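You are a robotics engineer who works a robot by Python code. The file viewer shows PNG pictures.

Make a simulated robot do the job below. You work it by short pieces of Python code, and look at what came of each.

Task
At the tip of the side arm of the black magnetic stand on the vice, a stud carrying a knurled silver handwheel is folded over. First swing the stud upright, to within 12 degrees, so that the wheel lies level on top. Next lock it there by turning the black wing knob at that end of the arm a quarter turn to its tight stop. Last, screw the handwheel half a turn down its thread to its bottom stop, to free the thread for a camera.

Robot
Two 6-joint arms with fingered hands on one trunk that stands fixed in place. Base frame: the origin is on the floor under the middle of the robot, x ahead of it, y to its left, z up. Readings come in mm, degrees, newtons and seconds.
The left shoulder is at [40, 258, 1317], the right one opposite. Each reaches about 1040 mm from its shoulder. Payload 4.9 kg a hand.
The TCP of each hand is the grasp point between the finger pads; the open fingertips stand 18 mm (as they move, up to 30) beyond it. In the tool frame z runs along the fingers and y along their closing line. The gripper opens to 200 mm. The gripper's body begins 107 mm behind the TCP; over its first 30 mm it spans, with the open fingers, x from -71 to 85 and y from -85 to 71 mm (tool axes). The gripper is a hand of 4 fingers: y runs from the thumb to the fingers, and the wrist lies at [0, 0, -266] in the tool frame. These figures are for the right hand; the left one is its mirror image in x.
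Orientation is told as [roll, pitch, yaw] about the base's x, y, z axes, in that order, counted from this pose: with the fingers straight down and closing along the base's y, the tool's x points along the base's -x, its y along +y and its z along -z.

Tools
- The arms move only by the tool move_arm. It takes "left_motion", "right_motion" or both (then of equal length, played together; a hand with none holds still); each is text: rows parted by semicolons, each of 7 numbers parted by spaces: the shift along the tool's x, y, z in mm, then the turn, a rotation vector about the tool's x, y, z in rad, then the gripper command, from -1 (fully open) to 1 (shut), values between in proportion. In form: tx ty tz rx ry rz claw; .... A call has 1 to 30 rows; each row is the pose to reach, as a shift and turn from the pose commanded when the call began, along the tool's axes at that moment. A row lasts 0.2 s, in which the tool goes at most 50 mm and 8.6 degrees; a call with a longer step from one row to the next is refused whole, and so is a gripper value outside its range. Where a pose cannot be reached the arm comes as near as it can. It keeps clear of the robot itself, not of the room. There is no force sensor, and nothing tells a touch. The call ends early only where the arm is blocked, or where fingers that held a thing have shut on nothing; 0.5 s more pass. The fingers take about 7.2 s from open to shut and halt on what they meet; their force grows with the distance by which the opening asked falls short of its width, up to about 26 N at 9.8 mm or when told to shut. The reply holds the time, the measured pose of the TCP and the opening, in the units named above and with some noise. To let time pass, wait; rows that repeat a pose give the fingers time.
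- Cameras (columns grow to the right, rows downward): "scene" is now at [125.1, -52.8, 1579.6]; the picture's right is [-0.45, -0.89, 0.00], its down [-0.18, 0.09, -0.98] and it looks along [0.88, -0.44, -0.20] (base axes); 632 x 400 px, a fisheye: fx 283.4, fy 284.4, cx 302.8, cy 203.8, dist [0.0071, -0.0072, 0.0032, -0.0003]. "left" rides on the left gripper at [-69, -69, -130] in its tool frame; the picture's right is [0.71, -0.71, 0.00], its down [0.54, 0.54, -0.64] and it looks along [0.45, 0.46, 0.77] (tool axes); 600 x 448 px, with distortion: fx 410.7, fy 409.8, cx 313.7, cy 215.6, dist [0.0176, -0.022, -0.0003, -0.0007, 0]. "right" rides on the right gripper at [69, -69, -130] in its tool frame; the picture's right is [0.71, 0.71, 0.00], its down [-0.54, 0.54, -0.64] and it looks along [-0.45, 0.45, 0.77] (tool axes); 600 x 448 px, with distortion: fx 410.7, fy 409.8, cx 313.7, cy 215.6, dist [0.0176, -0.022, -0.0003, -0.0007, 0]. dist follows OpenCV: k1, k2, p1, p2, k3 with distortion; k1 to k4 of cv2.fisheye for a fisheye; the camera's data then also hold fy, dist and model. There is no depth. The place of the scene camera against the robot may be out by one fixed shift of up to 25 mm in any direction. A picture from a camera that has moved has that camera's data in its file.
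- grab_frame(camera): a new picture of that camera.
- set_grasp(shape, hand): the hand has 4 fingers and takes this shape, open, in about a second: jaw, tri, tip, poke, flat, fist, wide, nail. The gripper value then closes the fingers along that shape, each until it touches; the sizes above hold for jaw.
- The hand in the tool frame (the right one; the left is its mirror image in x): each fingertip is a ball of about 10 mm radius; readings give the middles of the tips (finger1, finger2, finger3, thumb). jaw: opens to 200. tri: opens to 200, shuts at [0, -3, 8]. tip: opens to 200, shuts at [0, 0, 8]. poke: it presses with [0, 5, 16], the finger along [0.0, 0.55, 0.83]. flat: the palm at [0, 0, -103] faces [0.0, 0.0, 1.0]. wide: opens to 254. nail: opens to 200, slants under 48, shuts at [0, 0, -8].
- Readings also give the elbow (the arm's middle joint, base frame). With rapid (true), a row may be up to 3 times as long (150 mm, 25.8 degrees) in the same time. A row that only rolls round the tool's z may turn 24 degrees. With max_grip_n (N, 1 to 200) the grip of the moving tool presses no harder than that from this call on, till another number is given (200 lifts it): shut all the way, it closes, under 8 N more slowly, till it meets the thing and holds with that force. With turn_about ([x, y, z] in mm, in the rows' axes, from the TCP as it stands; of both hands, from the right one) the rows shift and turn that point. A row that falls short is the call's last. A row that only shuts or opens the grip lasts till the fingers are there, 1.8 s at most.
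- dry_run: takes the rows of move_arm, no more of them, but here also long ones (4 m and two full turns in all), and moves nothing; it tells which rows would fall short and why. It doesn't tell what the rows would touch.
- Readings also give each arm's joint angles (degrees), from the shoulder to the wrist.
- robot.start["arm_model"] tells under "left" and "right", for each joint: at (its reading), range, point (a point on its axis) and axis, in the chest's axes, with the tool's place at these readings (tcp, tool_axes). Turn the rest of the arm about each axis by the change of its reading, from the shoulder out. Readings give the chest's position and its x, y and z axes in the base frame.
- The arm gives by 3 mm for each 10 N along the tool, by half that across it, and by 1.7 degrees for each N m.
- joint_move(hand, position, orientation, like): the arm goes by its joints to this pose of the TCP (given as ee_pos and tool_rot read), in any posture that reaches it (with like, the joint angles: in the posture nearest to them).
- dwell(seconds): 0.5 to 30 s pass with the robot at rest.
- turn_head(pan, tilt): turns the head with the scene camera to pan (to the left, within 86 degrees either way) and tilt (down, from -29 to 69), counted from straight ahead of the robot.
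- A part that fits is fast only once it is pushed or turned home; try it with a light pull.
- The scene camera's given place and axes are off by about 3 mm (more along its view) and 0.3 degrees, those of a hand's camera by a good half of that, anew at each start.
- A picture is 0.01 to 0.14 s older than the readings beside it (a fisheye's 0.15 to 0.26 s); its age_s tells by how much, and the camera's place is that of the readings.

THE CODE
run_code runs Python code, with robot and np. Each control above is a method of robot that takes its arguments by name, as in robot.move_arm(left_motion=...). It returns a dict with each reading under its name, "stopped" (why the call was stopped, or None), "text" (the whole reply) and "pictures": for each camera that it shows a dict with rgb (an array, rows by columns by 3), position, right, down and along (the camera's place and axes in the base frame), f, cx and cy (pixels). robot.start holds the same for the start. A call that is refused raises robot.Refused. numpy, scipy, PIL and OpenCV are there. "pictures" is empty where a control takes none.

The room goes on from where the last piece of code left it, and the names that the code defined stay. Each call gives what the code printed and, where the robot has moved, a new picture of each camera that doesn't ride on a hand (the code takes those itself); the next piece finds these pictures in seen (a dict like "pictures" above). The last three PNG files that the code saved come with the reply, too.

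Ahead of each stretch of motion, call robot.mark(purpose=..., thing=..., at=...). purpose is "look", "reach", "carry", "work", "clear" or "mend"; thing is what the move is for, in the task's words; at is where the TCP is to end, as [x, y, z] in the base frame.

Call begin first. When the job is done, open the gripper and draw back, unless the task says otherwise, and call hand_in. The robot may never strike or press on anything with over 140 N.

Request:
begin()

```text
The code runs in /workdir/runs/start0.
t: 0.0
left_ee_pos: [431.5, 661.5, 1379.1]
left_tool_rot: [-0.1, 0.0, 0.2]
left_opening: 199.7
left_shape: jaw
left_fingertips: [[-109.7, 0.3, 7.3], [-0.2, 110.0, 7.9], [110.4, -0.1, 7.6], [-0.2, -109.4, 8.3]]
left_joint angles: [3.0, 127.2, 0.0, 75.1, -99.7, 127.5, -147.4]
left_elbow: [62.2, 557.3, 1542.3]
right_ee_pos: [486.1, -555.1, 1378.8]
right_tool_rot: [0.0, 0.1, -30.3]
right_opening: 200.0
right_shape: jaw
right_fingertips: [[109.4, 0.6, 7.9], [-0.3, 109.3, 8.7], [-108.8, -0.4, 8.5], [0.5, -109.6, 8.7]]
right_joint angles: [-4.3, 140.6, 0.0, 81.2, -76.5, 113.2, 77.5]
right_elbow: [92.6, -494.0, 1601.7]
chest position: [-0.0, -0.4, 1315.8]
chest axes: [[1.0, 0.0, 0.0], [0.0, 1.0, 0.0], [0.0, 0.0, 1.0]]
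head pan, tilt: [-26.7, 11.5]
at 0 s; pictures: scene
```

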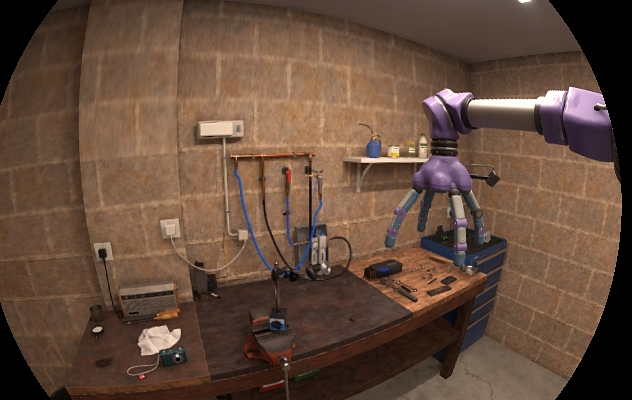

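```python
from PIL import Image
import cv2
print(robot.start.keys())
for k,v in robot.start.items():
    if k not in('pictures','text'): print(k,v)
p=robot.start['pictures']['scene']
print({k:v for k,v in p.items() if k!='rgb'})
def crop(p,box,s,name):
    im=Image.fromarray(p['rgb']).crop(box); im=im.resize((im.width*s,im.height*s),Image.LANCZOS); im.save(name)
crop(p,(230,240,330,380),8,'a.png')
l=robot.grab_frame(camera='left'); r=robot.grab_frame(camera='right')
print(l.keys())
Image.fromarray(l['pictures']['left']['rgb']).save('l.png')
Image.fromarray(r['pictures']['right']['rgb']).save('r.png')
```

```text
dict_keys(['stopped', 'text', 't', 'left_ee_pos', 'left_tool_rot', 'left_opening', 'left_shape', 'left_fingertips', 'left_joint angles', 'left_elbow', 'right_ee_pos', 'right_tool_rot', 'right_opening', 'right_shape', 'right_fingertips', 'right_joint angles', 'right_elbow', 'chest position', 'chest axes', 'head pan, tilt', 'pictures', 'arm_model'])
stopped None
t 0.0
left_ee_pos [431.5, 661.5, 1379.1]
left_tool_rot [-0.1, 0.0, 0.2]
left_opening 199.7
left_shape jaw
left_fingertips [[-109.7, 0.3, 7.3], [-0.2, 110.0, 7.9], [110.4, -0.1, 7.6], [-0.2, -109.4, 8.3]]
left_joint angles [3.0, 127.2, 0.0, 75.1, -99.7, 127.5, -147.4]
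left_elbow [62.2, 557.3, 1542.3]
right_ee_pos [486.1, -555.1, 1378.8]
right_tool_rot [0.0, 0.1, -30.3]
right_opening 200.0
right_shape jaw
right_fingertips [[109.4, 0.6, 7.9], [-0.3, 109.3, 8.7], [-108.8, -0.4, 8.5], [0.5, -109.6, 8.7]]
right_joint angles [-4.3, 140.6, 0.0, 81.2, -76.5, 113.2, 77.5]
right_elbow [92.6, -494.0, 1601.7]
chest position [-0.0, -0.4, 1315.8]
chest axes [[1.0, 0.0, 0.0], [0.0, 1.0, 0.0], [0.0, 0.0, 1.0]]
head pan, tilt [-26.7, 11.5]
arm_model {'left': {'at': [2.99, 127.22, 0.0, 75.07, -99.66, 127.47, -147.42], 'range': [[-66.0, 170.0], [-23.0, 147.0], [0.0, 0.0], [2.0, 144.0], [-164.0, 164.0], [-164.0, 164.0], [-172.0, 172.0]], 'point': [[40.0, 181.6, 0.0], [40.0, 258.1, 0.0], [36.5, 347.2, 67.6], [61.0, 555.3, 227.1], [173.3, 606.6, 272.0], [432.2, 662.1, 327.8], [432.2, 662.0, 272.8]], 'axis': [[0.0, -1.0, 0.0], [0.9986, 0.0, 0.0521], [0.0, 0.0, 0.0], [0.0415, 0.6049, -0.7952], [-0.9568, -0.2052, -0.206], [-0.7302, 0.4663, 0.4993], [-0.0003, 0.0014, 1.0]], 'slides': [False, False, False, False, False, False, False], 'tcp': [432.3, 661.7, 62.0], 'tool_axes': [[-1.0, -0.001, -0.0003], [-0.001, 1.0, -0.0014], [0.0003, -0.0014, -1.0]]}, 'right': {'at': [-4.32, 140.62, 0.0, 81.18, -76.46, 113.22, 77.46], 'range': [[-66.0, 170.0], [-23.0, 147.0], [0.0, 0.0], [2.0, 144.0], [-164.0, 164.0], [-164.0, 164.0], [-172.0, 172.0]], 'point': [[40.0, -181.7, 0.0], [40.0, -258.1, 0.0], [46.5, -329.1, 86.3], [94.4, -494.9, 285.2], [217.9, -527.8, 316.1], [486.9, -554.1, 327.9], [486.8, -554.1, 272.9]], 'axis': [[0.0, -1.0, 0.0], [-0.9972, 0.0, 0.0753], [0.0, 0.0, 0.0], [0.0478, 0.773, 0.6326], [0.9943, -0.0973, 0.0437], [0.5873, 0.6358, -0.5009], [-0.0018, 0.0005, -1.0]], 'slides': [False, False, False, False, False, False, False], 'tcp': [486.4, -553.9, 62.2],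 'tool_axes': [[-0.864, 0.5036, 0.0018], [0.5036, 0.864, -0.0004], [-0.0018, 0.0005, -1.0]]}}
{'position': array([ 125.1,  -52.8, 1579.6]), 'right': array([-0.4495, -0.8933,  0.    ]), 'down': array([-0.1781,  0.0896, -0.9799]), 'along': array([ 0.8754, -0.4404, -0.1994]), 'f': 283.4, 'cx': 302.8, 'cy': 203.8, 'fy': 284.4, 'dist': array([ 0.0071, -0.0072,  0.0032, -0.0003]), 'model': 'fisheye', 'age_s': 0.255}
dict_keys(['stopped', 'text', 'taken', 'pictures'])
at 0 s; pictures: a.png, l.png, r.png
```

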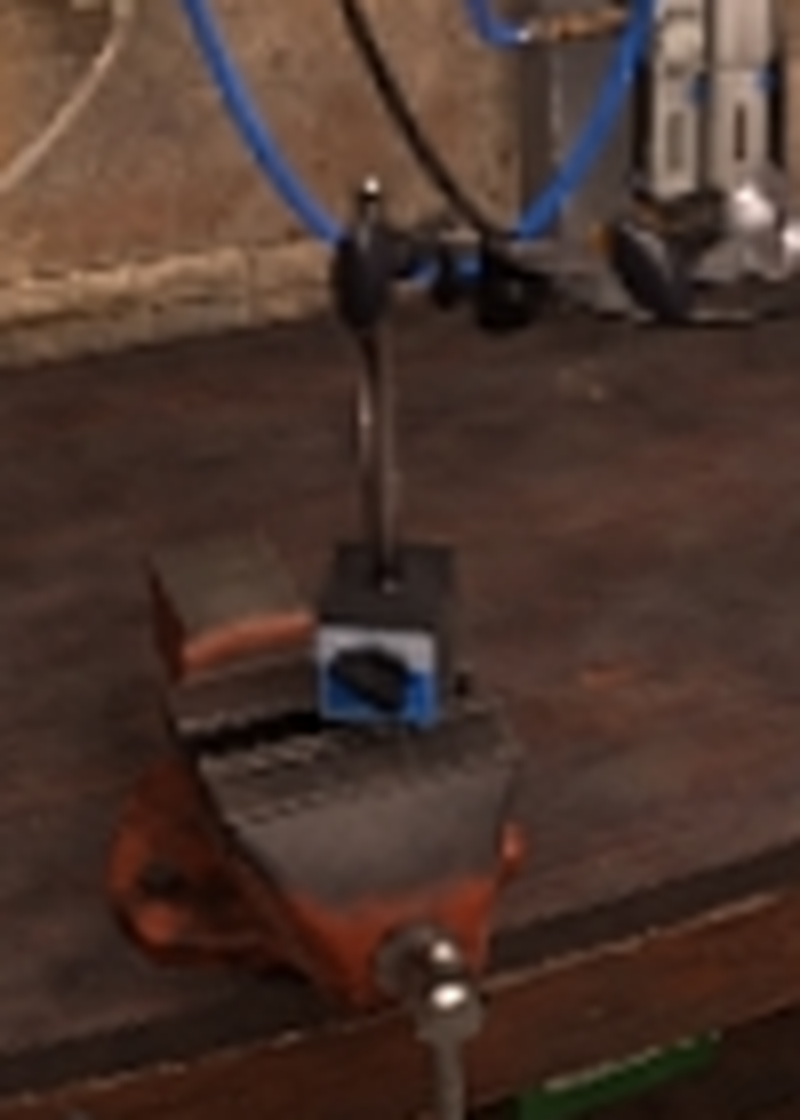

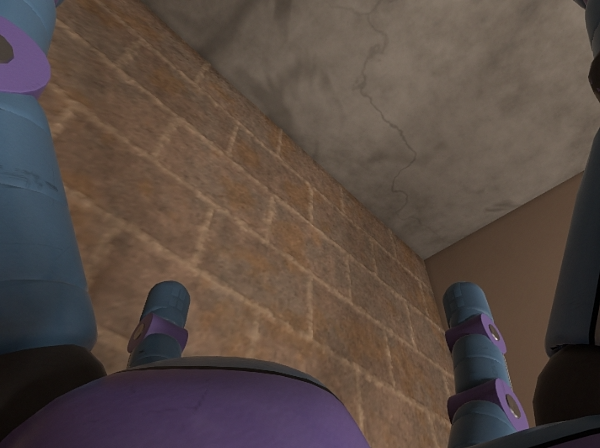

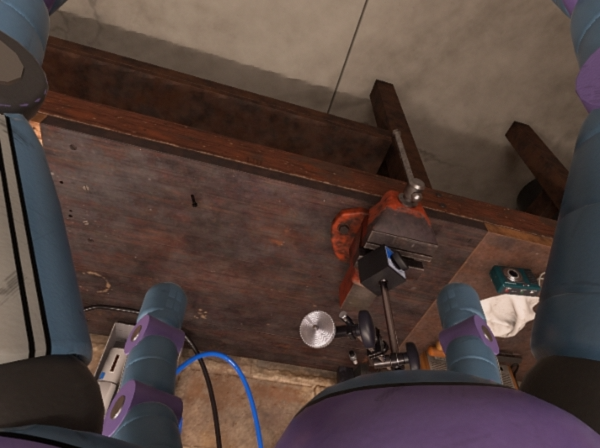

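```python
from scipy.spatial.transform import Rotation as Rot
S0=robot.start['pictures']['scene']; R0=r['pictures']['right']
print({k:v for k,v in R0.items() if k!='rgb'})
def K(p): return np.array([[p['f'],0,p['cx']],[0,p.get('fy',p['f']),p['cy']],[0,0,1.]])
def CR(p): return np.array([p['right'],p['down'],p['along']]).T
def ray(p,u,v):
    pt=np.array([[[u,v]]],float)
    if p.get('model')=='fisheye': q=cv2.fisheye.undistortPoints(pt,K(p),np.array(p['dist'],float))
    else: q=cv2.undistortPoints(pt,K(p),np.array(p['dist'],float))
    d=CR(p)@np.array([q[0,0,0],q[0,0,1],1]); return np.array(p['position'],float),d/np.linalg.norm(d)
def proj(p,X):
    X=np.atleast_2d(np.array(X,float)); c=(X-p['position'])@CR(p)
    if p.get('model')=='fisheye': q,_=cv2.fisheye.projectPoints(c.reshape(-1,1,3),np.zeros(3),np.zeros(3),K(p),np.array(p['dist'],float))
    else: q,_=cv2.projectPoints(c.reshape(-1,1,3),np.zeros(3),np.zeros(3),K(p),np.array(p['dist'],float))
    return q.reshape(-1,2)
def tri(*obs):
    A=np.zeros((3,3));b=np.zeros(3);rs=[]
    for p,u,v in obs:
        o,d=ray(p,u,v);M=np.eye(3)-np.outer(d,d);A+=M;b+=M@o;rs.append((o,M))
    X=np.linalg.solve(A,b); return X,[round(float(np.linalg.norm(M@(X-o))),1) for o,M in rs]
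def avg(cam,n=8):
    ps=[robot.grab_frame(camera=cam)['pictures'][cam] for i in range(n)]
    q=dict(ps[-1]); q['rgb']=np.mean([x['rgb'] for x in ps],0).round().astype(np.uint8)
    for k in('position','right','down','along'): q[k]=np.mean([x[k] for x in ps],0)
    return q
def crop(p,box,s,name,g=1.0):
    a=(255*(p['rgb']/255.)**g).astype(np.uint8)
    im=Image.fromarray(a).crop(box); im=im.resize((im.width*s,im.height*s),Image.BICUBIC); im.save(name)
S0=avg('scene');R0=avg('right')
crop(S0,(265,250,345,300),14,'a.png',0.6)
crop(R0,(280,230,440,390),6,'b.png',0.6)
```

```text
{'position': array([ 393.3, -578.6, 1509.9]), 'right': array([-0.2547,  0.967 ,  0.0011]), 'down': array([0.7417, 0.1946, 0.6419]), 'along': array([ 0.6204,  0.1643, -0.7668]), 'f': 410.7, 'cx': 313.7, 'cy': 215.6, 'fy': 409.8, 'dist': array([ 0.0176, -0.022 , -0.0003, -0.0007,  0.    ]), 'model': 'radial', 'age_s': 0.109}
at 0 s; pictures: a.png, b.png
```

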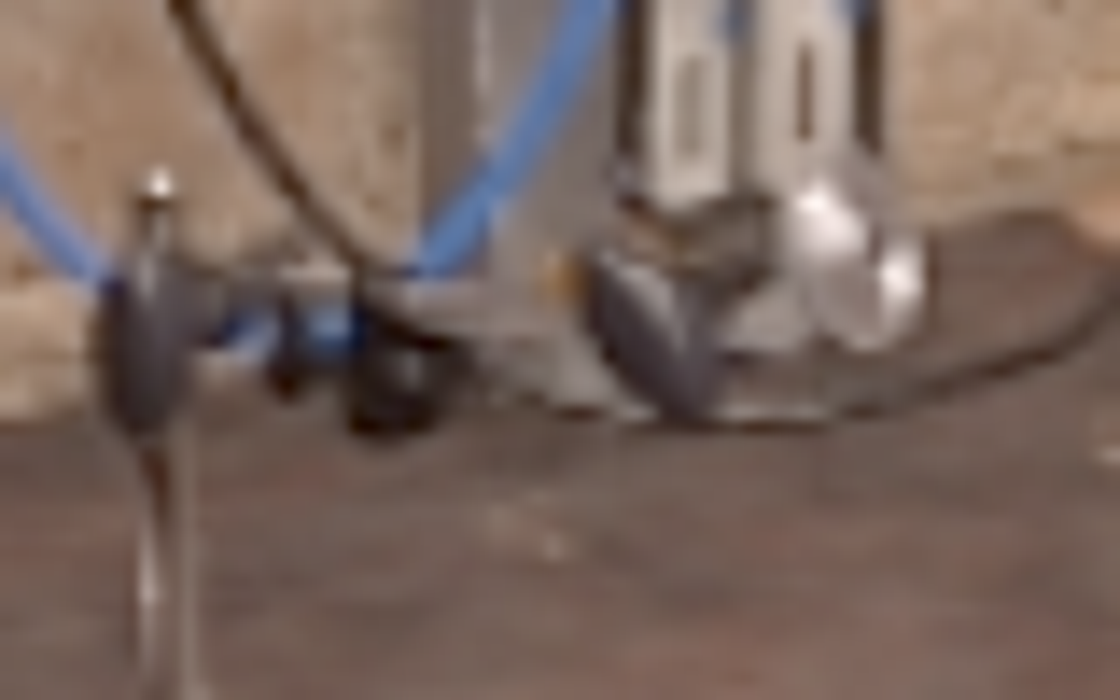

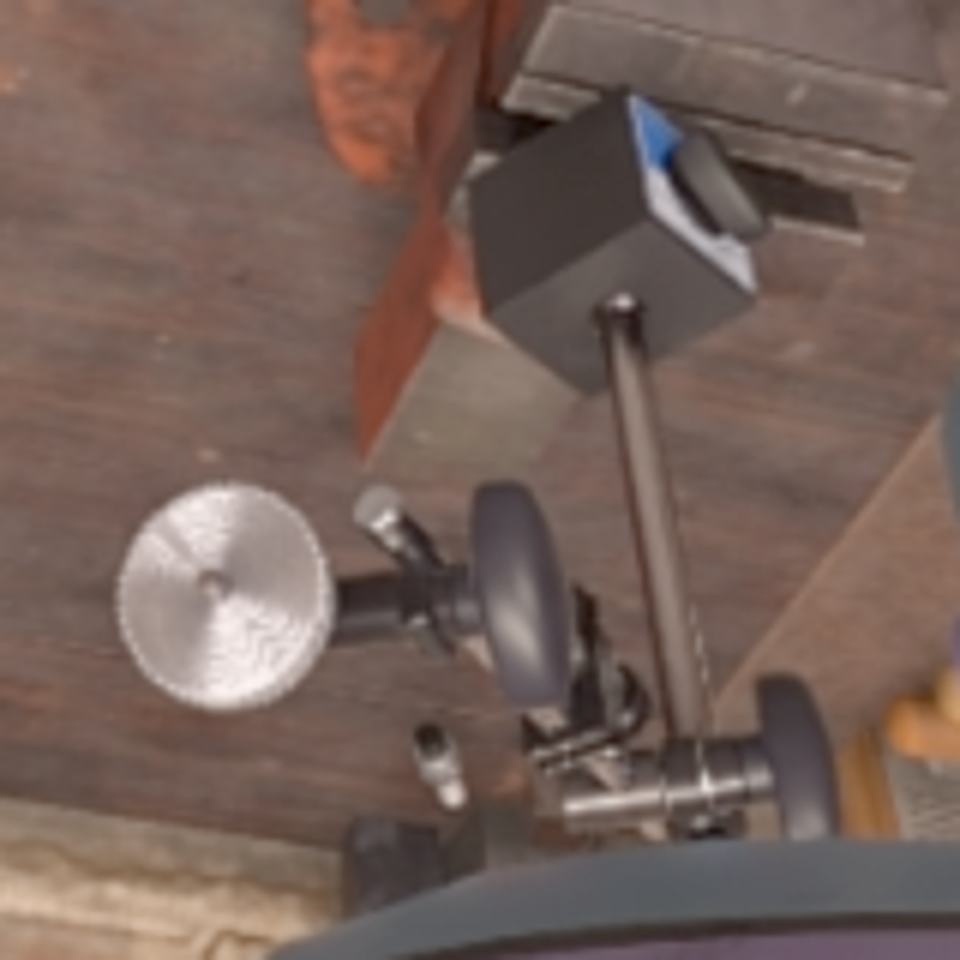

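```python
def T(a,b): return tri((S0,a[0]-.5,a[1]-.5),(R0,b[0]-.5,b[1]-.5))
print('wheel',T((325.7,268.7),(317.5,329.5)))
print('wing',T((311.8,273.9),(366.7,329.2)))
print('postbase',T((278.4,312.7),(280+620/6,230+315/6)))
print('postknob',T((265+143/14,250+345/14),(280+795/6,230+770/6)))
print('corner bot',T((230+437/8,240+725/8),(280+630/6,230+95/6)))
print('corner top',T((230+437/8,240+632/8),(280+650/6,230+210/6)))
print('corner top2',T((230+318/8,240+628/8),(280+755/6,230+292/6)))
crop(S0,(150,120,520,400),4,'a.png',0.7)
Image.fromarray(R0['rgb']).resize((1200,896),Image.BICUBIC).save('b.png')
```

```text
wheel (array([ 798.08267768, -467.53562122, 1220.47829995]), [0.2, 0.2])
wing (array([ 781.92267732, -411.16314636, 1221.71596864]), [0.8, 0.8])
postbase (array([ 867.0969875 , -335.08979455, 1059.61756899]), [0.2, 0.2])
postknob (array([ 845.72310898, -322.31028491, 1209.94673143]), [1.3, 1.3])
corner bot (array([ 830.16391852, -339.32413097, 1009.69337284]), [0.8, 0.8])
corner top (array([ 828.92982272, -340.69484912, 1056.34196371]), [0.1, 0.1])
corner top2 (array([ 854.12476182, -299.6387274 , 1054.30258407]), [0.2, 0.2])
at 0 s; pictures: a.png, b.png
```

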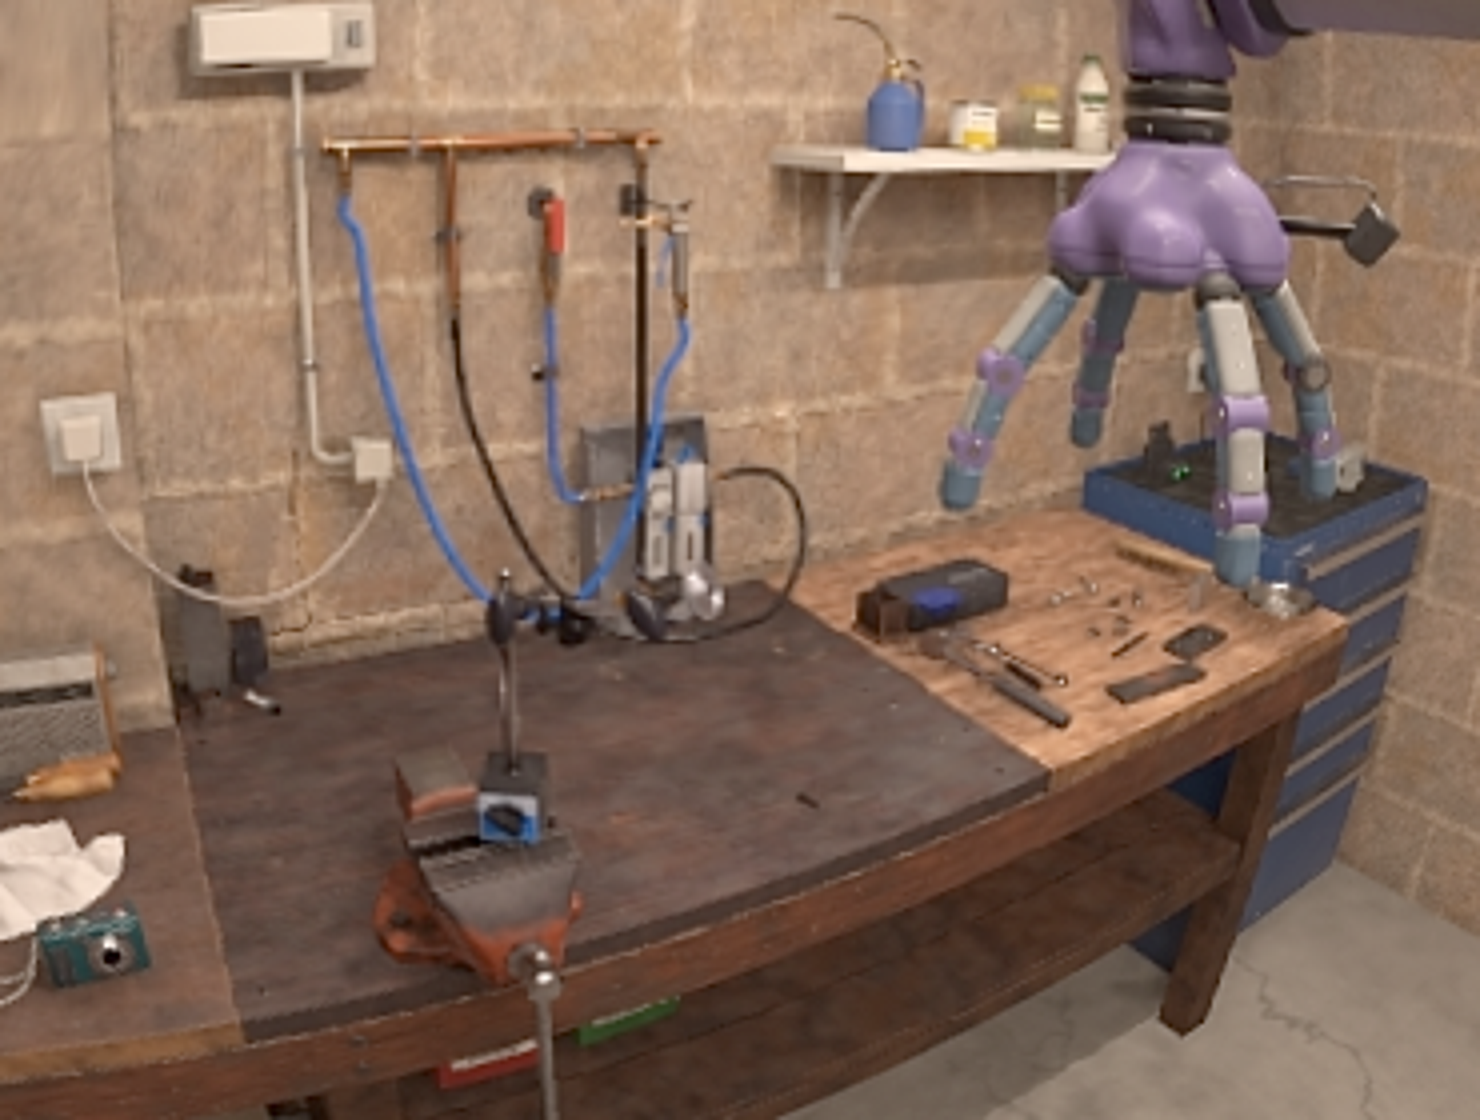

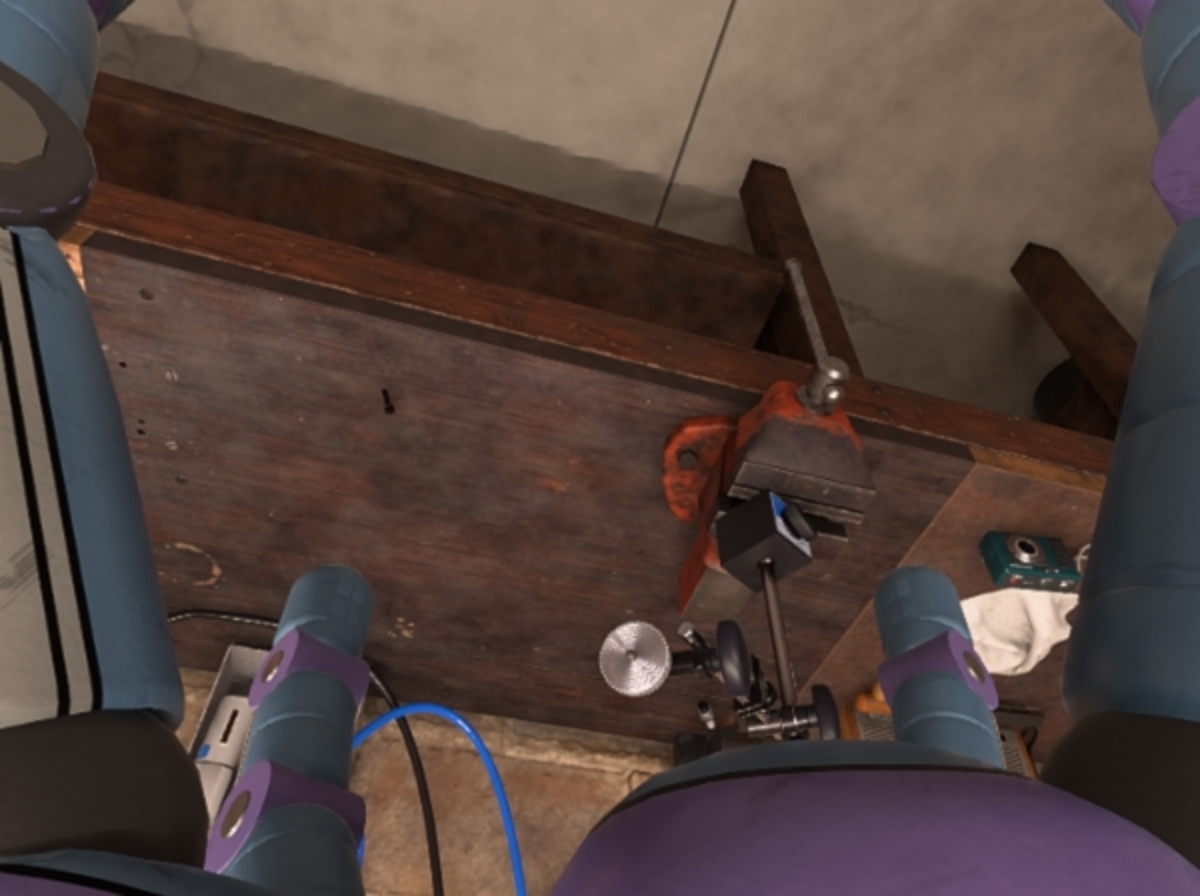

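```python
np.set_printoptions(precision=3,suppress=True)
R_0=np.diag([-1.,1,-1])
def rpy2R(r): return Rot.from_euler('xyz',r,degrees=True).as_matrix()@R_0
def R2rpy(R): return Rot.from_matrix(R@R_0.T).as_euler('xyz',degrees=True)
st=robot.start
Rr=rpy2R(st['right_tool_rot']); Pr=np.array(st['right_ee_pos'])
print(Rr.T)
tips=Pr+np.array(st['right_fingertips'])@Rr.T
from PIL import ImageDraw
def overlay(p,box,s,name,pts=(),circ=(),lines=(),g=0.7):
    a=(255*(p['rgb']/255.)**g).astype(np.uint8)
    im=Image.fromarray(a).crop(box); im=im.resize((int(im.width*s),int(im.height*s)),Image.BICUBIC); d=ImageDraw.Draw(im)
    f=lambda X:(proj(p,X)+.5-np.array(box[:2]))*s
    for X in pts:
        u,v=f(X)[0]; d.line([u-5,v,u+5,v],fill='red'); d.line([u,v-5,u,v+5],fill='red')
    for c,n,rad in circ:
        n=np.array(n,float);n/=np.linalg.norm(n);e1=np.cross(n,[0.3,0.2,0.9]);e1/=np.linalg.norm(e1);e2=np.cross(n,e1)
        t=np.linspace(0,2*np.pi,60); q=f(c+rad*(np.outer(np.cos(t),e1)+np.outer(np.sin(t),e2))); d.line([tuple(x) for x in q],fill='lime')
    for L in lines:
        q=f(np.array(L)); d.line([tuple(x) for x in q],fill='yellow')
    im.save(name)
overlay(S0,(370,140,520,290),7,'a.png',pts=list(tips)+[Pr+Rr@[69,-69,-130]],circ=[(t,t-S0['position'],10) for t in tips])
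CH=np.array(st['chest position'])
def fk(side,q,full=False):
    m=st['arm_model'][side]; R=np.eye(3); t=np.zeros(3); pts=[]
    for i in range(7):
        pts.append(R@np.array(m['point'][i])+t+CH)
        if i==2: continue
        a=np.array(m['axis'][i]);a/=np.linalg.norm(a);p=np.array(m['point'][i])
        Ri=Rot.from_rotvec(a*np.radians(q[i]-m['at'][i])).as_matrix()
        t=t+R@(p-Ri@p); R=R@Ri
    P=R@np.array(m['tcp'])+t+CH; Rt=R@np.array(m['tool_axes']).T
    return (P,Rt,pts) if full else (P,Rt)
from scipy.optimize import least_squares
def ik(side,P,R,q0):
    m=st['arm_model'][side]; idx=[0,1,3,4,5,6]; rg=np.array(m['range'])[idx]
    def res(x):
        q=np.zeros(7);q[idx]=x;p,Rt=fk(side,q)
        return np.r_[p-P,300*Rot.from_matrix(Rt@R.T).as_rotvec()]
    s=least_squares(res,np.clip(np.array(q0,float)[idx],rg[:,0]+.01,rg[:,1]-.01),bounds=(rg[:,0],rg[:,1]),max_nfev=60)
    q=np.zeros(7);q[idx]=s.x; return q,np.linalg.norm(s.fun)
print(fk('right',st['right_joint angles']))
```

```text
[[-0.863  0.505  0.002]
 [ 0.505  0.863  0.   ]
 [-0.002  0.001 -1.   ]]
(array([ 486.364, -554.482, 1377.946]), array([[-0.864,  0.504, -0.002],
       [ 0.504,  0.864, -0.   ],
       [ 0.001, -0.001, -1.   ]]))
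at 0 s; pictures: a.png
```

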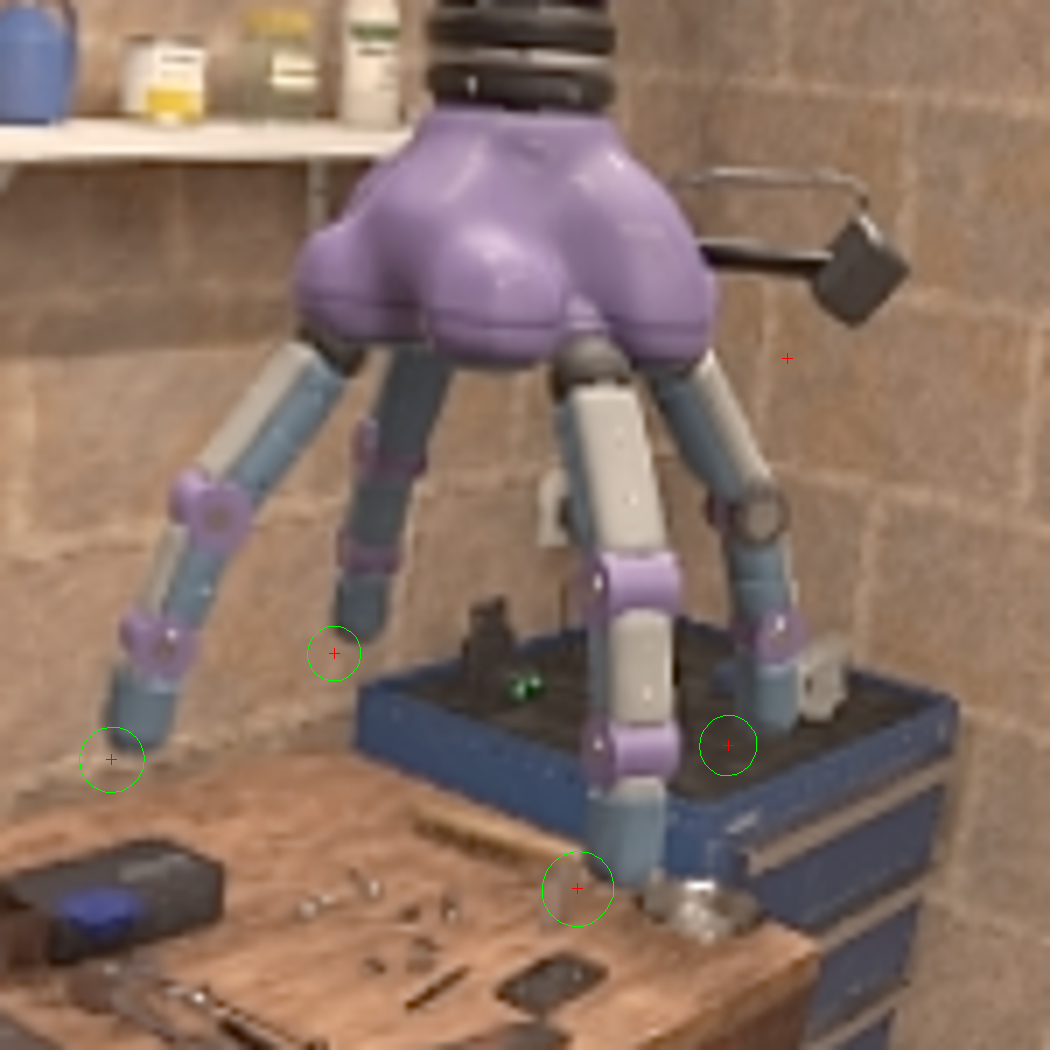

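```python
print((proj(S0,tips)+.5-[370,140])*7)
pp=(proj(S0,tips)+.5-[370,140])*7
obs=np.array([(137,718),(360,615),(626,848),(770,703)],float)
order=[np.argmin(np.linalg.norm(obs-x,axis=1)) for x in pp]
ob=obs[order]/7+[370,140]-.5
pairs=[((325.7,268.7),(317.5,329.5)),((311.8,273.9),(366.7,329.2)),((278.4,312.7),(280+620/6,230+315/6)),((265+143/14,250+345/14),(280+795/6,230+770/6)),((230+437/8,240+725/8),(280+630/6,230+95/6)),((230+437/8,240+632/8),(280+650/6,230+210/6)),((230+318/8,240+628/8),(280+755/6,230+292/6)),((150+806/4,120+801/4),(388/2,401/2)),((150+544/4,120+984/4),(835/2,371/2))]
def sh(d): q=dict(S0);q['position']=S0['position']+d;return q
def res(d):
    return np.r_[(proj(sh(d),tips)-ob).ravel()]
s=least_squares(res,np.zeros(3));print(s.x,s.fun)
DS=s.x;S1=sh(DS)
for a,b in pairs: print(tri((S1,a[0]-.5,a[1]-.5),(R0,b[0]-.5,b[1]-.5)))
overlay(R0,(0,0,600,448),2,'a.png',circ=[(t,t-R0['position'],10) for t in tips[1:3]])
```

```text
[[577.921 888.994]
 [111.928 759.806]
 [334.232 653.628]
 [728.28  745.442]]
[ 18.051  -9.168 -20.53 ] [ 0.02  -0.267 -0.132 -0.003  0.116 -0.009  0.019  0.342]
(array([ 802.813, -466.323, 1211.858]), [4.1, 4.1])
(array([ 784.4  , -409.819, 1214.525]), [3.5, 3.5])
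(array([ 865.762, -335.439, 1056.535]), [3.4, 3.4])
(array([ 844.151, -322.513, 1205.027]), [3.7, 3.7])
(array([ 829.209, -339.569, 1007.413]), [3.1, 3.1])
(array([ 828.151, -340.781, 1053.216]), [2.9, 2.9])
(array([ 851.774, -300.554, 1052.292]), [3.4, 3.4])
(array([ 928.936, -679.87 ,  872.606]), [0.9, 0.9])
(array([ 742.547, -304.11 ,  938.125]), [2.3, 2.3])
at 0 s; pictures: a.png
```

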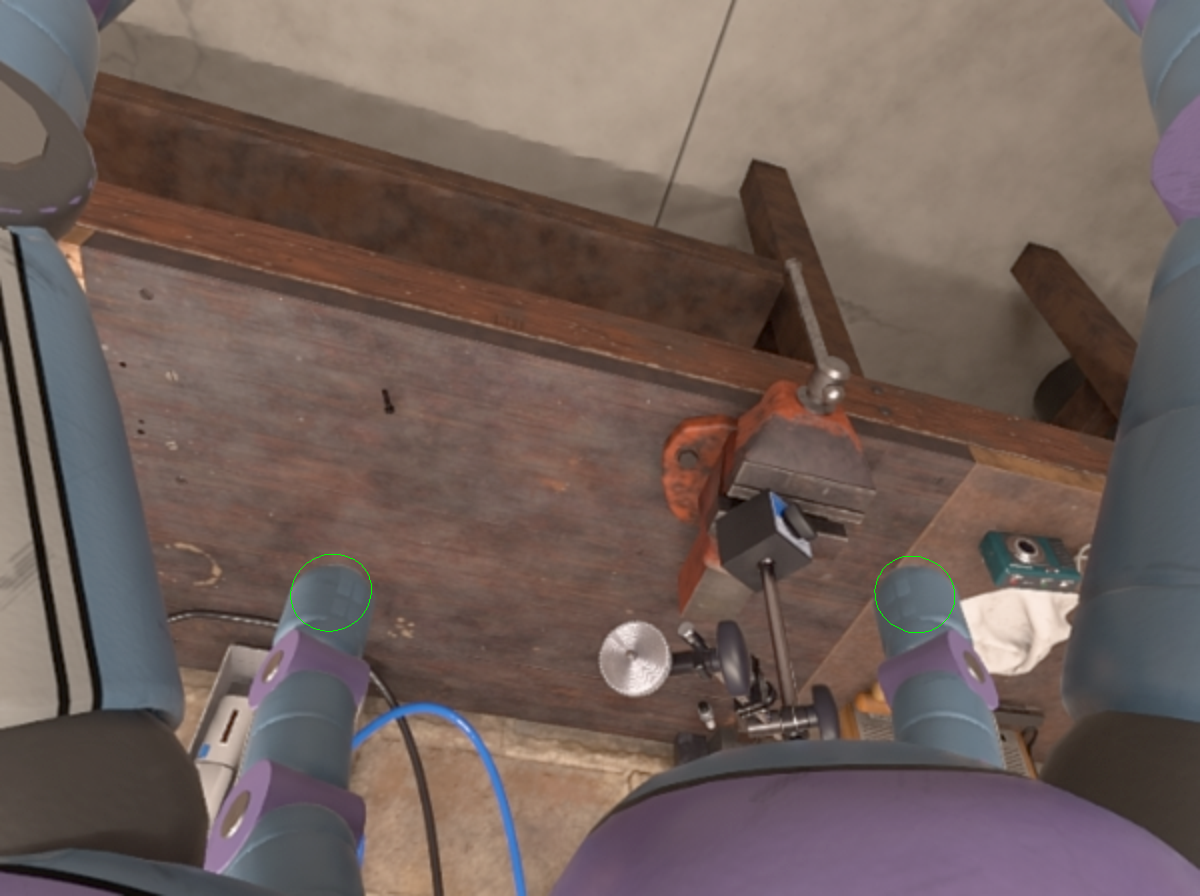

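```python
def unit(v): v=np.array(v,float); return v/np.linalg.norm(v)
def azv(a,e=0): a,e=np.radians([a,e]); return np.array([np.cos(a)*np.cos(e),np.sin(a)*np.cos(e),np.sin(e)])
def Rpose(az,el,flip=1):
    # fingers point along azimuth az, el degrees below level; pinch line level
    z=azv(az,-el); y=flip*azv(az+90); return np.array([np.cross(y,z),y,z]).T
W=np.array([802,-467,1214.]); U=np.array([830,-452,1248.])
for flip in(1,-1):
    q=np.array(st['right_joint angles'])
    for nm,P,R in [('pre',W-150*azv(27,-25),Rpose(27,25,flip)),('grasp',W,Rpose(27,0,flip)),('up',U,Rpose(27,55,flip)),('t0',U,Rpose(40,45,flip)),('t1',U,Rpose(-14,45,flip)),('t2',U,Rpose(-65,45,flip)),('wing',np.array([784,-410,1215.]),Rpose(-63,0,flip))]:
        q,e=ik('right',P,R,q); print(flip,nm,q.round(0),round(e,1),fk('right',q,True)[2][3].round(0))
```

```text
1 pre [  6.  94.   0.  94. -62.  45.  39.] 0.0 [  70. -631. 1345.]
1 grasp [ 27.  45.   0.  81. -88.  45.  23.] 0.0 [ 190. -522. 1096.]
1 up [  60.   32.    0.   66. -164.  112.   21.] 71.1 [ 329. -459. 1188.]
1 t0 [  68.   30.    0.   54. -164.  115.    5.] 18.9 [ 351. -447. 1225.]
1 t1 [  44.   38.    0.   88. -164.   93.   69.] 113.4 [ 270. -486. 1128.]
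1 t2 [  30.   56.    0.  105. -164.   95.  120.] 269.6 [ 173. -567. 1150.]
1 wing [ -10.  131.    0.  124. -164.   72.  172.] 281.9 [ 114. -542. 1549.]
-1 pre [-18. 115.   0.  83.  -0.  43. 172.] 46.6 [ 121. -596. 1458.]
-1 grasp [-49. 135.   0.  81.  78.  62. 105.] 0.0 [ 261. -522. 1464.]
-1 up [-48. 147.   0.  57.  10.  61. 172.] 94.5 [ 293. -462. 1502.]
-1 t0 [-45. 147.   0.  59.  10.  62. 172.] 31.9 [ 285. -462. 1514.]
-1 t1 [-28. 147.   0.  90. 134. -13. 118.] 78.2 [ 217. -462. 1576.]
-1 t2 [-27. 147.   0.  88. 125. -35. 172.] 201.9 [ 209. -462. 1581.]
-1 wing [-22. 147.   0.  95.  94. -31. 172.] 317.2 [ 190. -462. 1592.]
at 0 s; pictures: none, as the robot has not moved
```

```python
import time
def rv(a,t):
    c,s=np.cos(t),np.sin(t);x,y,z=a
    return c*np.eye(3)+s*np.array([[0,-z,y],[z,0,-x],[-y,x,0]])+(1-c)*np.outer(a,a)
AM={s:dict(a=[unit(a) if np.any(a) else np.zeros(3) for a in m['axis']],p=np.array(m['point']),at=np.array(m['at']),tcp=np.array(m['tcp']),R=Rot.from_matrix(np.array(m['tool_axes']).T).as_matrix(),rg=np.array(m['range'])) for s,m in st['arm_model'].items()}
IDX=[0,1,3,4,5,6]
def fkj(side,q):
    m=AM[side];R=np.eye(3);t=np.zeros(3);pts=[];ax=[]
    for i in IDX:
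        pts.append(R@m['p'][i]+t+CH);ax.append(R@m['a'][i])
        Ri=rv(m['a'][i],np.radians(q[i]-m['at'][i]));t=t+R@(m['p'][i]-Ri@m['p'][i]);R=R@Ri
    P=R@m['tcp']+t+CH;pts=np.array(pts);ax=np.array(ax)
    return P,R@m['R'],pts,np.vstack([np.cross(ax,P-pts).T,300*ax.T])
def ik(side,P,R,q0,n=60):
    q=np.array(q0,float)
    for k in range(n):
        p,Rt,_,J=fkj(side,q);e=np.r_[P-p,300*Rot.from_matrix(R@Rt.T).as_rotvec()]
        if np.linalg.norm(e)<.05:break
        d=np.linalg.solve(J.T@J+100*np.eye(6),J.T@e);d*=min(1,.4/np.abs(d).max());q[IDX]+=np.degrees(d)
    return q,np.linalg.norm(e)
def margin(side,q):
    rg=AM[side]['rg'][IDX];return min((q[IDX]-rg[:,0]).min(),(rg[:,1]-q[IDX]).min())
rng=np.random.default_rng(0)
def allik(side,P,R,n=30,mm=0):
    out=[];rg=AM[side]['rg']
    for k in range(n):
        q,e=ik(side,P,R,rng.uniform(rg[:,0],rg[:,1]));q=(q+180)%360-180
        if e<.5 and margin(side,q)>mm and not any(np.abs(q-o).max()<3 for o in out):out.append(q)
    return out
for flip in(1,-1):
    for nm,P,R in [('pre',W-150*azv(27,-25),Rpose(27,25,flip)),('grasp',W,Rpose(27,0,flip)),('up40',U,Rpose(27,40,flip)),('up',U,Rpose(27,55,flip)),('t0',U,Rpose(40,30,flip)),('t1',U,Rpose(-14,30,flip)),('t2',U,Rpose(-65,30,flip)),('wing',np.array([784,-410,1215.]),Rpose(-63,0,flip))]:
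        for side in('right','left'):
            print(flip,nm,side,[q[IDX].round(0) for q in allik(side,P,R,20)])
```

```text
1 pre right [array([ 13.,  86.,  94., -76.,  52.,  43.]), array([  13.,   86.,   94.,  131.,  -52., -109.]), array([  6.,  94.,  94., -62.,  45.,  39.]), array([   6.,   94.,   94.,  141.,  -45., -118.])]
1 pre left []
1 grasp right [array([-49., 135.,  81.,  78.,  62., -74.]), array([  27.,   45.,   81.,  116.,  -45., -134.]), array([ 27.,  45.,  81., -88.,  45.,  23.]), array([-49., 135.,  81., -69., -62., 139.])]
1 grasp left []
1 up40 right [array([  61.,   31.,   67.,   84., -107.,  -87.])]
1 up40 left []
1 up right [array([  74.,   24.,   52.,   76., -124.,  -82.])]
1 up left []
1 t0 right [array([  61.,   34.,   58., -144.,  102.,   11.]), array([-49., 146.,  58.,  28.,  62., -21.]), array([  61.,   34.,   58.,   99., -102., -106.]), array([ -49.,  146.,   58., -119.,  -62., -168.])]
1 t0 left []
1 t1 right [array([ 47.,  20.,  91., 159.,  95.,  71.]), array([ 47.,  20.,  91.,  37., -95., -51.])]
1 t1 left []
1 t2 right [array([  64.,   -1.,   62.,  -18., -109.,   -7.]), array([ 63.,  -1.,  62.,  92., 109., 103.])]
1 t2 left []
1 wing right [array([ 39., -10.,  79.,  70.,  81., 126.]), array([ 39., -10.,  79., -63., -81.,  -8.])]
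1 wing left []
-1 pre right [array([ 13.,  86.,  94., 132., -52.,  70.]), array([  13.,   86.,   94.,  -76.,   52., -137.]), array([  7.,  94.,  94., 141., -45.,  63.]), array([   7.,   94.,   94.,  -62.,   45., -141.])]
-1 pre left []
-1 grasp right [array([  27.,   45.,   81.,  -88.,   45., -157.]), array([-49., 135.,  81., -69., -62., -41.]), array([ 27.,  45.,  81., 116., -45.,  46.]), array([-49., 135.,  81.,  78.,  62., 105.])]
-1 grasp left []
-1 up40 right [array([  61.,   31.,   67.,   84., -107.,   93.])]
-1 up40 left []
-1 up right [array([  74.,   24.,   52.,   76., -124.,   98.])]
-1 up left []
-1 t0 right [array([ -49.,  146.,   58., -119.,  -62.,   12.]), array([  61.,   34.,   58.,   99., -102.,   74.]), array([  61.,   34.,   58., -144.,  102., -169.]), array([-49., 146.,  58.,  28.,  62., 159.])]
-1 t0 left []
-1 t1 right [array([ 47.,  20.,  91.,  37., -95., 129.]), array([  47.,   20.,   91.,  159.,   95., -109.])]
-1 t1 left []
-1 t2 right [array([ 64.,  -1.,  62.,  92., 109., -77.])]
-1 t2 left []
-1 wing right [array([ 39., -10.,  79.,  70.,  81., -54.])]
-1 wing left []
at 0 s; pictures: none, as the robot has not moved
```

```python
def rmap(side,P,azs,els,n=10):
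    print(side,P);print('    '+' '.join('%5d'%a for a in azs))
    seeds=[np.array([a,b,0,70,c,d,0.]) for a,b in((50,20),(-30,140)) for c,d in((60,80),(-60,-80),(60,-80),(-60,80))]
    for el in els:
        row=[]
        for az in azs:
            R=Rpose(az,el);s=set()
            if np.linalg.norm(P-266*R[:,2]-[40,258 if side=='left' else -258,1316])<775:
              for q0 in seeds:
                q,e=ik(side,P,R,q0,30);q=(q+180)%360-180;q[6]=0
                if e<.5 and margin(side,q)>1: s.add(('A' if q[5]>0 else 'B') if q[1]<90 else ('u' if q[5]>0 else 'v'))
            row.append('%5s'%(''.join(sorted(s)) or '.'))
        print('%3d '%el+' '.join(row))
t=time.time()
rmap('right',U,range(-80,81,15),range(-10,81,10))
WG=np.array([784,-410,1215.])
rmap('left',WG,range(-70,-29,5),range(-10,21,10))
print(time.time()-t)
```

```text
right [ 830. -452. 1248.]
      -80   -65   -50   -35   -20    -5    10    25    40    55    70
-10    AB    AB    AB    AB    AB     B  ABuv  ABuv  ABuv    AB     .
  0    AB    AB    AB    AB    AB     B  ABuv  ABuv  ABuv    AB     .
 10    AB    AB    AB    AB    AB     B  ABuv  ABuv  ABuv    AB     .
 20    AB    AB    AB    AB    AB     B  ABuv  ABuv  ABuv    AB     .
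 30    AB    AB    AB    AB    AB     B     B  ABuv  ABuv    AB     .
 40    AB    AB    AB    AB    AB     B     B     B    AB     B     .
 50    AB    AB    AB    AB    AB    AB     B     B     B     .     .
 60     .    AB    AB    AB    AB    AB    AB    AB     B     .     .
 70     .     .    AB    AB    AB    AB    AB    AB     .     .     .
 80     .     .     .     .     .     .     .     .     .     .     .
left [ 784. -410. 1215.]
      -70   -65   -60   -55   -50   -45   -40   -35   -30
-10     .     .     .     .     .     .     .     .     .
  0     .     .     .     .     .     .     .     .     .
 10     .     .     .     .     .     .     .     .     .
 20     .     .     .     .     .     .     .     .     .
1.6749656200408936
at 0 s; pictures: none, as the robot has not moved
```

```python
q0=np.array(st['right_joint angles'])
Ppre=W-130*azv(20,-12);Rpre=Rpose(20,10)
qs=allik('right',Ppre,Rpre,40);print(Ppre,R2rpy(Rpre));print(np.array(qs).round(0))
qB=[q for q in qs if q[1]<90 and q[5]<0][0]
for s in np.linspace(0,1,11):
    P,R,pts,_=fkj('right',q0+s*(qB-q0));print(P.round(0),R[:,2],pts[2].round(0),pts[4].round(0))
```

```text
[ 682.509 -510.491 1241.029] [ -0. -80.  20.]
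[]
Traceback (most recent call last):
  File "code9", line 5, in <module>
    qB=[q for q in qs if q[1]<90 and q[5]<0][0]
       ~~~~~~~~~~~~~~~~~~~~~~~~~~~~~~~~~~~~~^^^
IndexError: list index out of range
at 0 s; pictures: none, as the robot has not moved
```

```python
for az,d in((10,130),(13,120),(16,110)):
    Ppre=W-d*azv(az,-12);Rpre=Rpose(az,10)
    qs=allik('right',Ppre,Rpre,40);print(Ppre,R2rpy(Rpre));print(np.array(qs).round(0))
Ppre=W-130*azv(10,-12);Rpre=Rpose(10,10)
qB=[q for q in allik('right',Ppre,Rpre,40) if q[1]<90 and q[5]<0][0]
for s in np.linspace(0,1,11):
    P,R,pts,_=fkj('right',q0+s*(qB-q0));print(P.round(0),R[:,2],pts[2].round(0),pts[4].round(0))
```

```text
[ 676.773 -489.081 1241.029] [  0. -80.  10.]
[]
[ 687.631 -493.404 1238.949] [ -0. -80.  13.]
[]
[ 698.572 -496.658 1236.87 ] [  0. -80.  16.]
[]
Traceback (most recent call last):
  File "code10", line 6, in <module>
    qB=[q for q in allik('right',Ppre,Rpre,40) if q[1]<90 and q[5]<0][0]
       ~~~~~~~~~~~~~~~~~~~~~~~~~~~~~~~~~~~~~~~~~~~~~~~~~~~~~~~~~~~~~~^^^
IndexError: list index out of range
at 0 s; pictures: none, as the robot has not moved
```

```python
Ppre=W-120*azv(28,-8);Rpre=Rpose(28,8)
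qs=allik('right',Ppre,Rpre,40);print(Ppre,R2rpy(Rpre));print(np.array(qs).round(0))
qB=[q for q in qs if q[1]<90 and q[5]<0][0]
for s in np.linspace(0,1,11):
    P,R,pts,_=fkj('right',q0+s*(qB-q0));print(P.round(0),R[:,2],pts[2].round(0),pts[4].round(0))
```

```text
[ 697.077 -522.788 1230.701] [ -0. -82.  28.]
[]
Traceback (most recent call last):
  File "code11", line 4, in <module>
    qB=[q for q in qs if q[1]<90 and q[5]<0][0]
       ~~~~~~~~~~~~~~~~~~~~~~~~~~~~~~~~~~~~~^^^
IndexError: list index out of range
at 0 s; pictures: none, as the robot has not moved
```

```python
qs0=np.array([27,45,0,81,116,-45,-134.])
def ikB(P,R,q0=qs0):
    q,e=ik('right',P,R,q0);return q if e<.5 and margin('right',q)>0 else None
for d in(60,90,120,150):
  for el in(-10,0,10,20,30):
    print(d,el,[(az,None if (q:=ikB(W-d*azv(az,-el),Rpose(az,el))) is None else int(q[1])) for az in(-20,-10,0,10,20,27,35,42)])
```

```text
60 -10 [(-20, 21), (-10, 34), (0, 45), (10, 53), (20, None), (27, 53), (35, 49), (42, 46)]
60 0 [(-20, 23), (-10, 38), (0, 51), (10, 60), (20, 60), (27, 58), (35, 53), (42, 49)]
60 10 [(-20, 24), (-10, 39), (0, 53), (10, 61), (20, 62), (27, 59), (35, 54), (42, 50)]
60 20 [(-20, 24), (-10, 37), (0, 49), (10, 56), (20, 57), (27, 55), (35, 52), (42, 48)]
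60 30 [(-20, 22), (-10, 33), (0, 42), (10, 48), (20, 50), (27, 49), (35, 47), (42, 44)]
90 -10 [(-20, 22), (-10, 38), (0, None), (10, 62), (20, None), (27, None), (35, 54), (42, 50)]
90 0 [(-20, 24), (-10, 44), (0, 63), (10, 77), (20, None), (27, 67), (35, 59), (42, 53)]
90 10 [(-20, 25), (-10, 46), (0, 67), (10, 85), (20, 79), (27, 70), (35, 61), (42, 54)]
90 20 [(-20, 25), (-10, 42), (0, 59), (10, 69), (20, 69), (27, 64), (35, 57), (42, 52)]
90 30 [(-20, 23), (-10, 36), (0, 48), (10, 55), (20, 56), (27, 54), (35, 51), (42, 47)]
120 -10 [(-20, 22), (-10, 43), (0, 64), (10, 80), (20, None), (27, None), (35, None), (42, None)]
120 0 [(-20, 25), (-10, 52), (0, None), (10, None), (20, None), (27, None), (35, 67), (42, 58)]
120 10 [(-20, 27), (-10, 56), (0, None), (10, None), (20, None), (27, None), (35, 69), (42, 59)]
120 20 [(-20, 26), (-10, 50), (0, 78), (10, None), (20, None), (27, 77), (35, 64), (42, 56)]
120 30 [(-20, 24), (-10, 40), (0, 55), (10, 64), (20, 64), (27, 61), (35, 55), (42, 51)]
150 -10 [(-20, 22), (-10, None), (0, None), (10, None), (20, None), (27, None), (35, None), (42, None)]
150 0 [(-20, 26), (-10, 67), (0, None), (10, None), (20, None), (27, None), (35, None), (42, 62)]
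150 10 [(-20, 29), (-10, 104), (0, None), (10, None), (20, None), (27, None), (35, None), (42, 64)]
150 20 [(-20, 27), (-10, 60), (0, None), (10, None), (20, None), (27, None), (35, 73), (42, 61)]
150 30 [(-20, 24), (-10, 45), (0, 65), (10, 82), (20, 77), (27, 69), (35, 60), (42, 54)]
at 0 s; pictures: none, as the robot has not moved
```

```python
Ppre=W-105*azv(25,-25);Rpre=Rpose(25,25)
qB=ikB(Ppre,Rpre);print(Ppre,R2rpy(Rpre),qB)
for s in np.linspace(0,1,11):
    P,R,pts,_=fkj('right',q0+s*(qB-q0));print(P.round(0),R[:,2],pts[2].round(0),pts[4].round(0))
```

```text
[ 715.754 -507.217 1258.375] [  0. -65.  25.] [ 27.29   65.335   0.     92.909 108.945 -67.488 -94.484]
[ 486. -554. 1378.] [-0.002 -0.    -1.   ] [  94. -495. 1601.] [ 487. -555. 1644.]
[ 542. -520. 1376.] [ 0.277  0.275 -0.921] [  78. -531. 1570.] [ 469. -593. 1620.]
[ 598. -492. 1412.] [ 0.537  0.501 -0.679] [  65. -562. 1534.] [ 455. -625. 1593.]
[ 641. -492. 1474.] [ 0.737  0.592 -0.327] [  57. -588. 1493.] [ 445. -649. 1561.]
[ 670. -530. 1534.] [0.861 0.508 0.024] [  53. -608. 1450.] [ 441. -665. 1528.]
[ 686. -598. 1562.] [0.924 0.286 0.253] [  55. -622. 1404.] [ 441. -674. 1495.]
[ 700. -666. 1540.] [0.956 0.032 0.291] [  63. -630. 1358.] [ 445. -675. 1463.]
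[ 715. -704. 1473.] [ 0.98  -0.133  0.149] [  75. -631. 1313.] [ 454. -668. 1433.]
[ 729. -687. 1384.] [ 0.989 -0.121 -0.086] [  93. -626. 1269.] [ 466. -655. 1407.]
[ 733. -615. 1305.] [ 0.95   0.075 -0.304] [ 115. -615. 1229.] [ 481. -635. 1386.]
[ 716. -507. 1258.] [ 0.821  0.383 -0.423] [ 141. -598. 1192.] [ 498. -609. 1371.]
at 0 s; pictures: none, as the robot has not moved
```

```python
def pathinfo(qa,qb):
    Ps=np.array([fkj('right',qa+s*(qb-qa))[0] for s in np.linspace(0,1,41)]);d=unit(Ps[-1]-Ps[0]);v=Ps-Ps[0]
    return int(np.linalg.norm(v-np.outer(v@d,d),axis=1).max()),int(np.linalg.norm(np.diff(Ps,axis=0),axis=1).sum()),int(Ps[:,0].max()),int(Ps[-1,2]-Ps[:,2].min())
for az,el,d,pel in((27,0,100,20),(27,-10,100,20),(27,10,100,30),(30,0,120,40),(27,0,130,50),(27,15,120,40),(25,25,105,25),(35,5,120,20),(35,5,120,35),(10,0,100,35),(0,0,100,30)):
    P=W-d*azv(az,-pel);R=Rpose(az,el)
    print((az,el,d,pel),P.round(0))
    for q in allik('right',P,R,30):
        if q[1]<90:print('    ',q[IDX].round(0),pathinfo(q0,q))
```

```text
(27, 0, 100, 20) [ 718. -510. 1248.]
     [   6.   73.   92.  156.  -30. -156.] (241, 860, 738, 0)
     [  6.  73.  92. -39.  30.   9.] (47, 291, 718, 0)
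(27, -10, 100, 20) [ 718. -510. 1248.]
     [  6.  67.  90. -21.  31. -14.] (37, 287, 718, 0)
(27, 10, 100, 30) [ 725. -506. 1264.]
     [ 16.  70.  92. -77.  43.  37.] (88, 339, 724, 21)
     [  16.   70.   92.  125.  -43. -121.] (244, 807, 740, 0)
(30, 0, 120, 40) [ 722. -513. 1291.]
     [  15.   70.   89.  147.  -39. -143.] (254, 869, 739, 0)
     [ 15.  70.  89. -54.  39.  17.] (63, 295, 722, 17)
(27, 0, 130, 50) [ 728. -505. 1314.]
     [  16.   70.   92.  137.  -35. -134.] (237, 810, 740, 0)
     [ 16.  71.  92. -61.  35.  28.] (77, 312, 727, 37)
(27, 15, 120, 40) [ 720. -509. 1291.]
     [  24.   69.   92.  119.  -54. -108.] (261, 822, 735, 0)
     [ 24.  69.  92. -90.  54.  43.] (99, 344, 720, 30)
(25, 25, 105, 25) [ 716. -507. 1258.]
     [ 27.  65.  93. 109. -67. -94.] (275, 845, 734, 0)
     [  27.   65.   93. -108.   67.   49.] (114, 376, 715, 22)
(35, 5, 120, 20) [ 710. -532. 1255.]
     [  17.   69.   83.  150.  -53. -141.] (288, 955, 732, 2)
     [ 17.  69.  83. -59.  53.  11.] (58, 289, 709, 0)
(35, 5, 120, 35) [ 721. -523. 1283.]
     [  23.   65.   82.  141.  -57. -133.] (295, 956, 739, 2)
     [ 23.  65.  82. -69.  57.  17.] (76, 311, 721, 10)
(10, 0, 100, 35) [ 721. -481. 1271.]
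     [  1.  80. 109.  16. -11. -21.] (63, 350, 721, 0)
(0, 0, 100, 30) [ 715. -467. 1264.]
     [  5.  67. 116.  18. -33. -22.] (68, 378, 718, 0)
at 0 s; pictures: none, as the robot has not moved
```

```python
Ppre=W-120*azv(0,-28);Rpre=Rpose(0,12)
qB=ikB(Ppre,Rpre,np.array([5,67,0,116,18,-33,-22.]));print(Ppre,qB,pathinfo(q0,qB))
robot.mark(purpose='reach',thing='knurled silver handwheel on the folded stud',at=[802,-467,1214])
o=robot.set_grasp(shape='tip',hand='right');print(o['right_fingertips'])
o=robot.joint_move(hand='right',position=Ppre.round(1).tolist(),orientation=R2rpy(Rpre).round(2).tolist(),like=qB.round(1).tolist())
print(o['text'])
CP,CRot=Ppre.copy(),Rpre.copy()
R1=avg('right');crop(R1,(0,0,600,448),2,'a.png',0.7)
```

```text
[ 696.046 -467.    1270.337] [  1.467  89.924   0.    119.08   35.689 -36.925 -13.284] (100, 407, 711, 0)
[[145.5, 0.3, -12.4], [-0.3, 109.3, 8.7], [-145.3, 0.1, -12.2], [0.5, -109.6, 8.7]]
t: 6.3
left_ee_pos: [431.6, 661.5, 1379.0]
left_tool_rot: [-0.1, 0.0, 0.2]
left_opening: 199.8
left_shape: jaw
left_fingertips: [[-109.7, 0.3, 7.3], [-0.2, 110.0, 7.9], [110.4, -0.1, 7.6], [-0.2, -109.4, 8.3]]
left_joint angles: [3.0, 127.2, 0.0, 75.1, -99.7, 127.5, -147.4]
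left_elbow: [62.2, 557.3, 1542.3]
right_ee_pos: [696.3, -467.2, 1270.0]
right_tool_rot: [0.1, -78.0, -0.2]
right_opening: 200.0
right_shape: tip
right_fingertips: [[145.5, -0.9, -13.1], [-0.3, 109.3, 8.7], [-146.2, -0.6, -13.4], [0.5, -109.6, 8.7]]
right_joint angles: [-0.4, 93.2, 0.0, 119.1, 32.4, -35.7, -7.9]
right_elbow: [69.3, -630.5, 1339.0]
chest position: [-0.0, -0.3, 1315.8]
chest axes: [[1.0, 0.0, 0.0], [0.0, 1.0, -0.0001], [0.0, 0.0001, 1.0]]
head pan, tilt: [-26.7, 11.5]
at 6 s; pictures: scene, a.png
```

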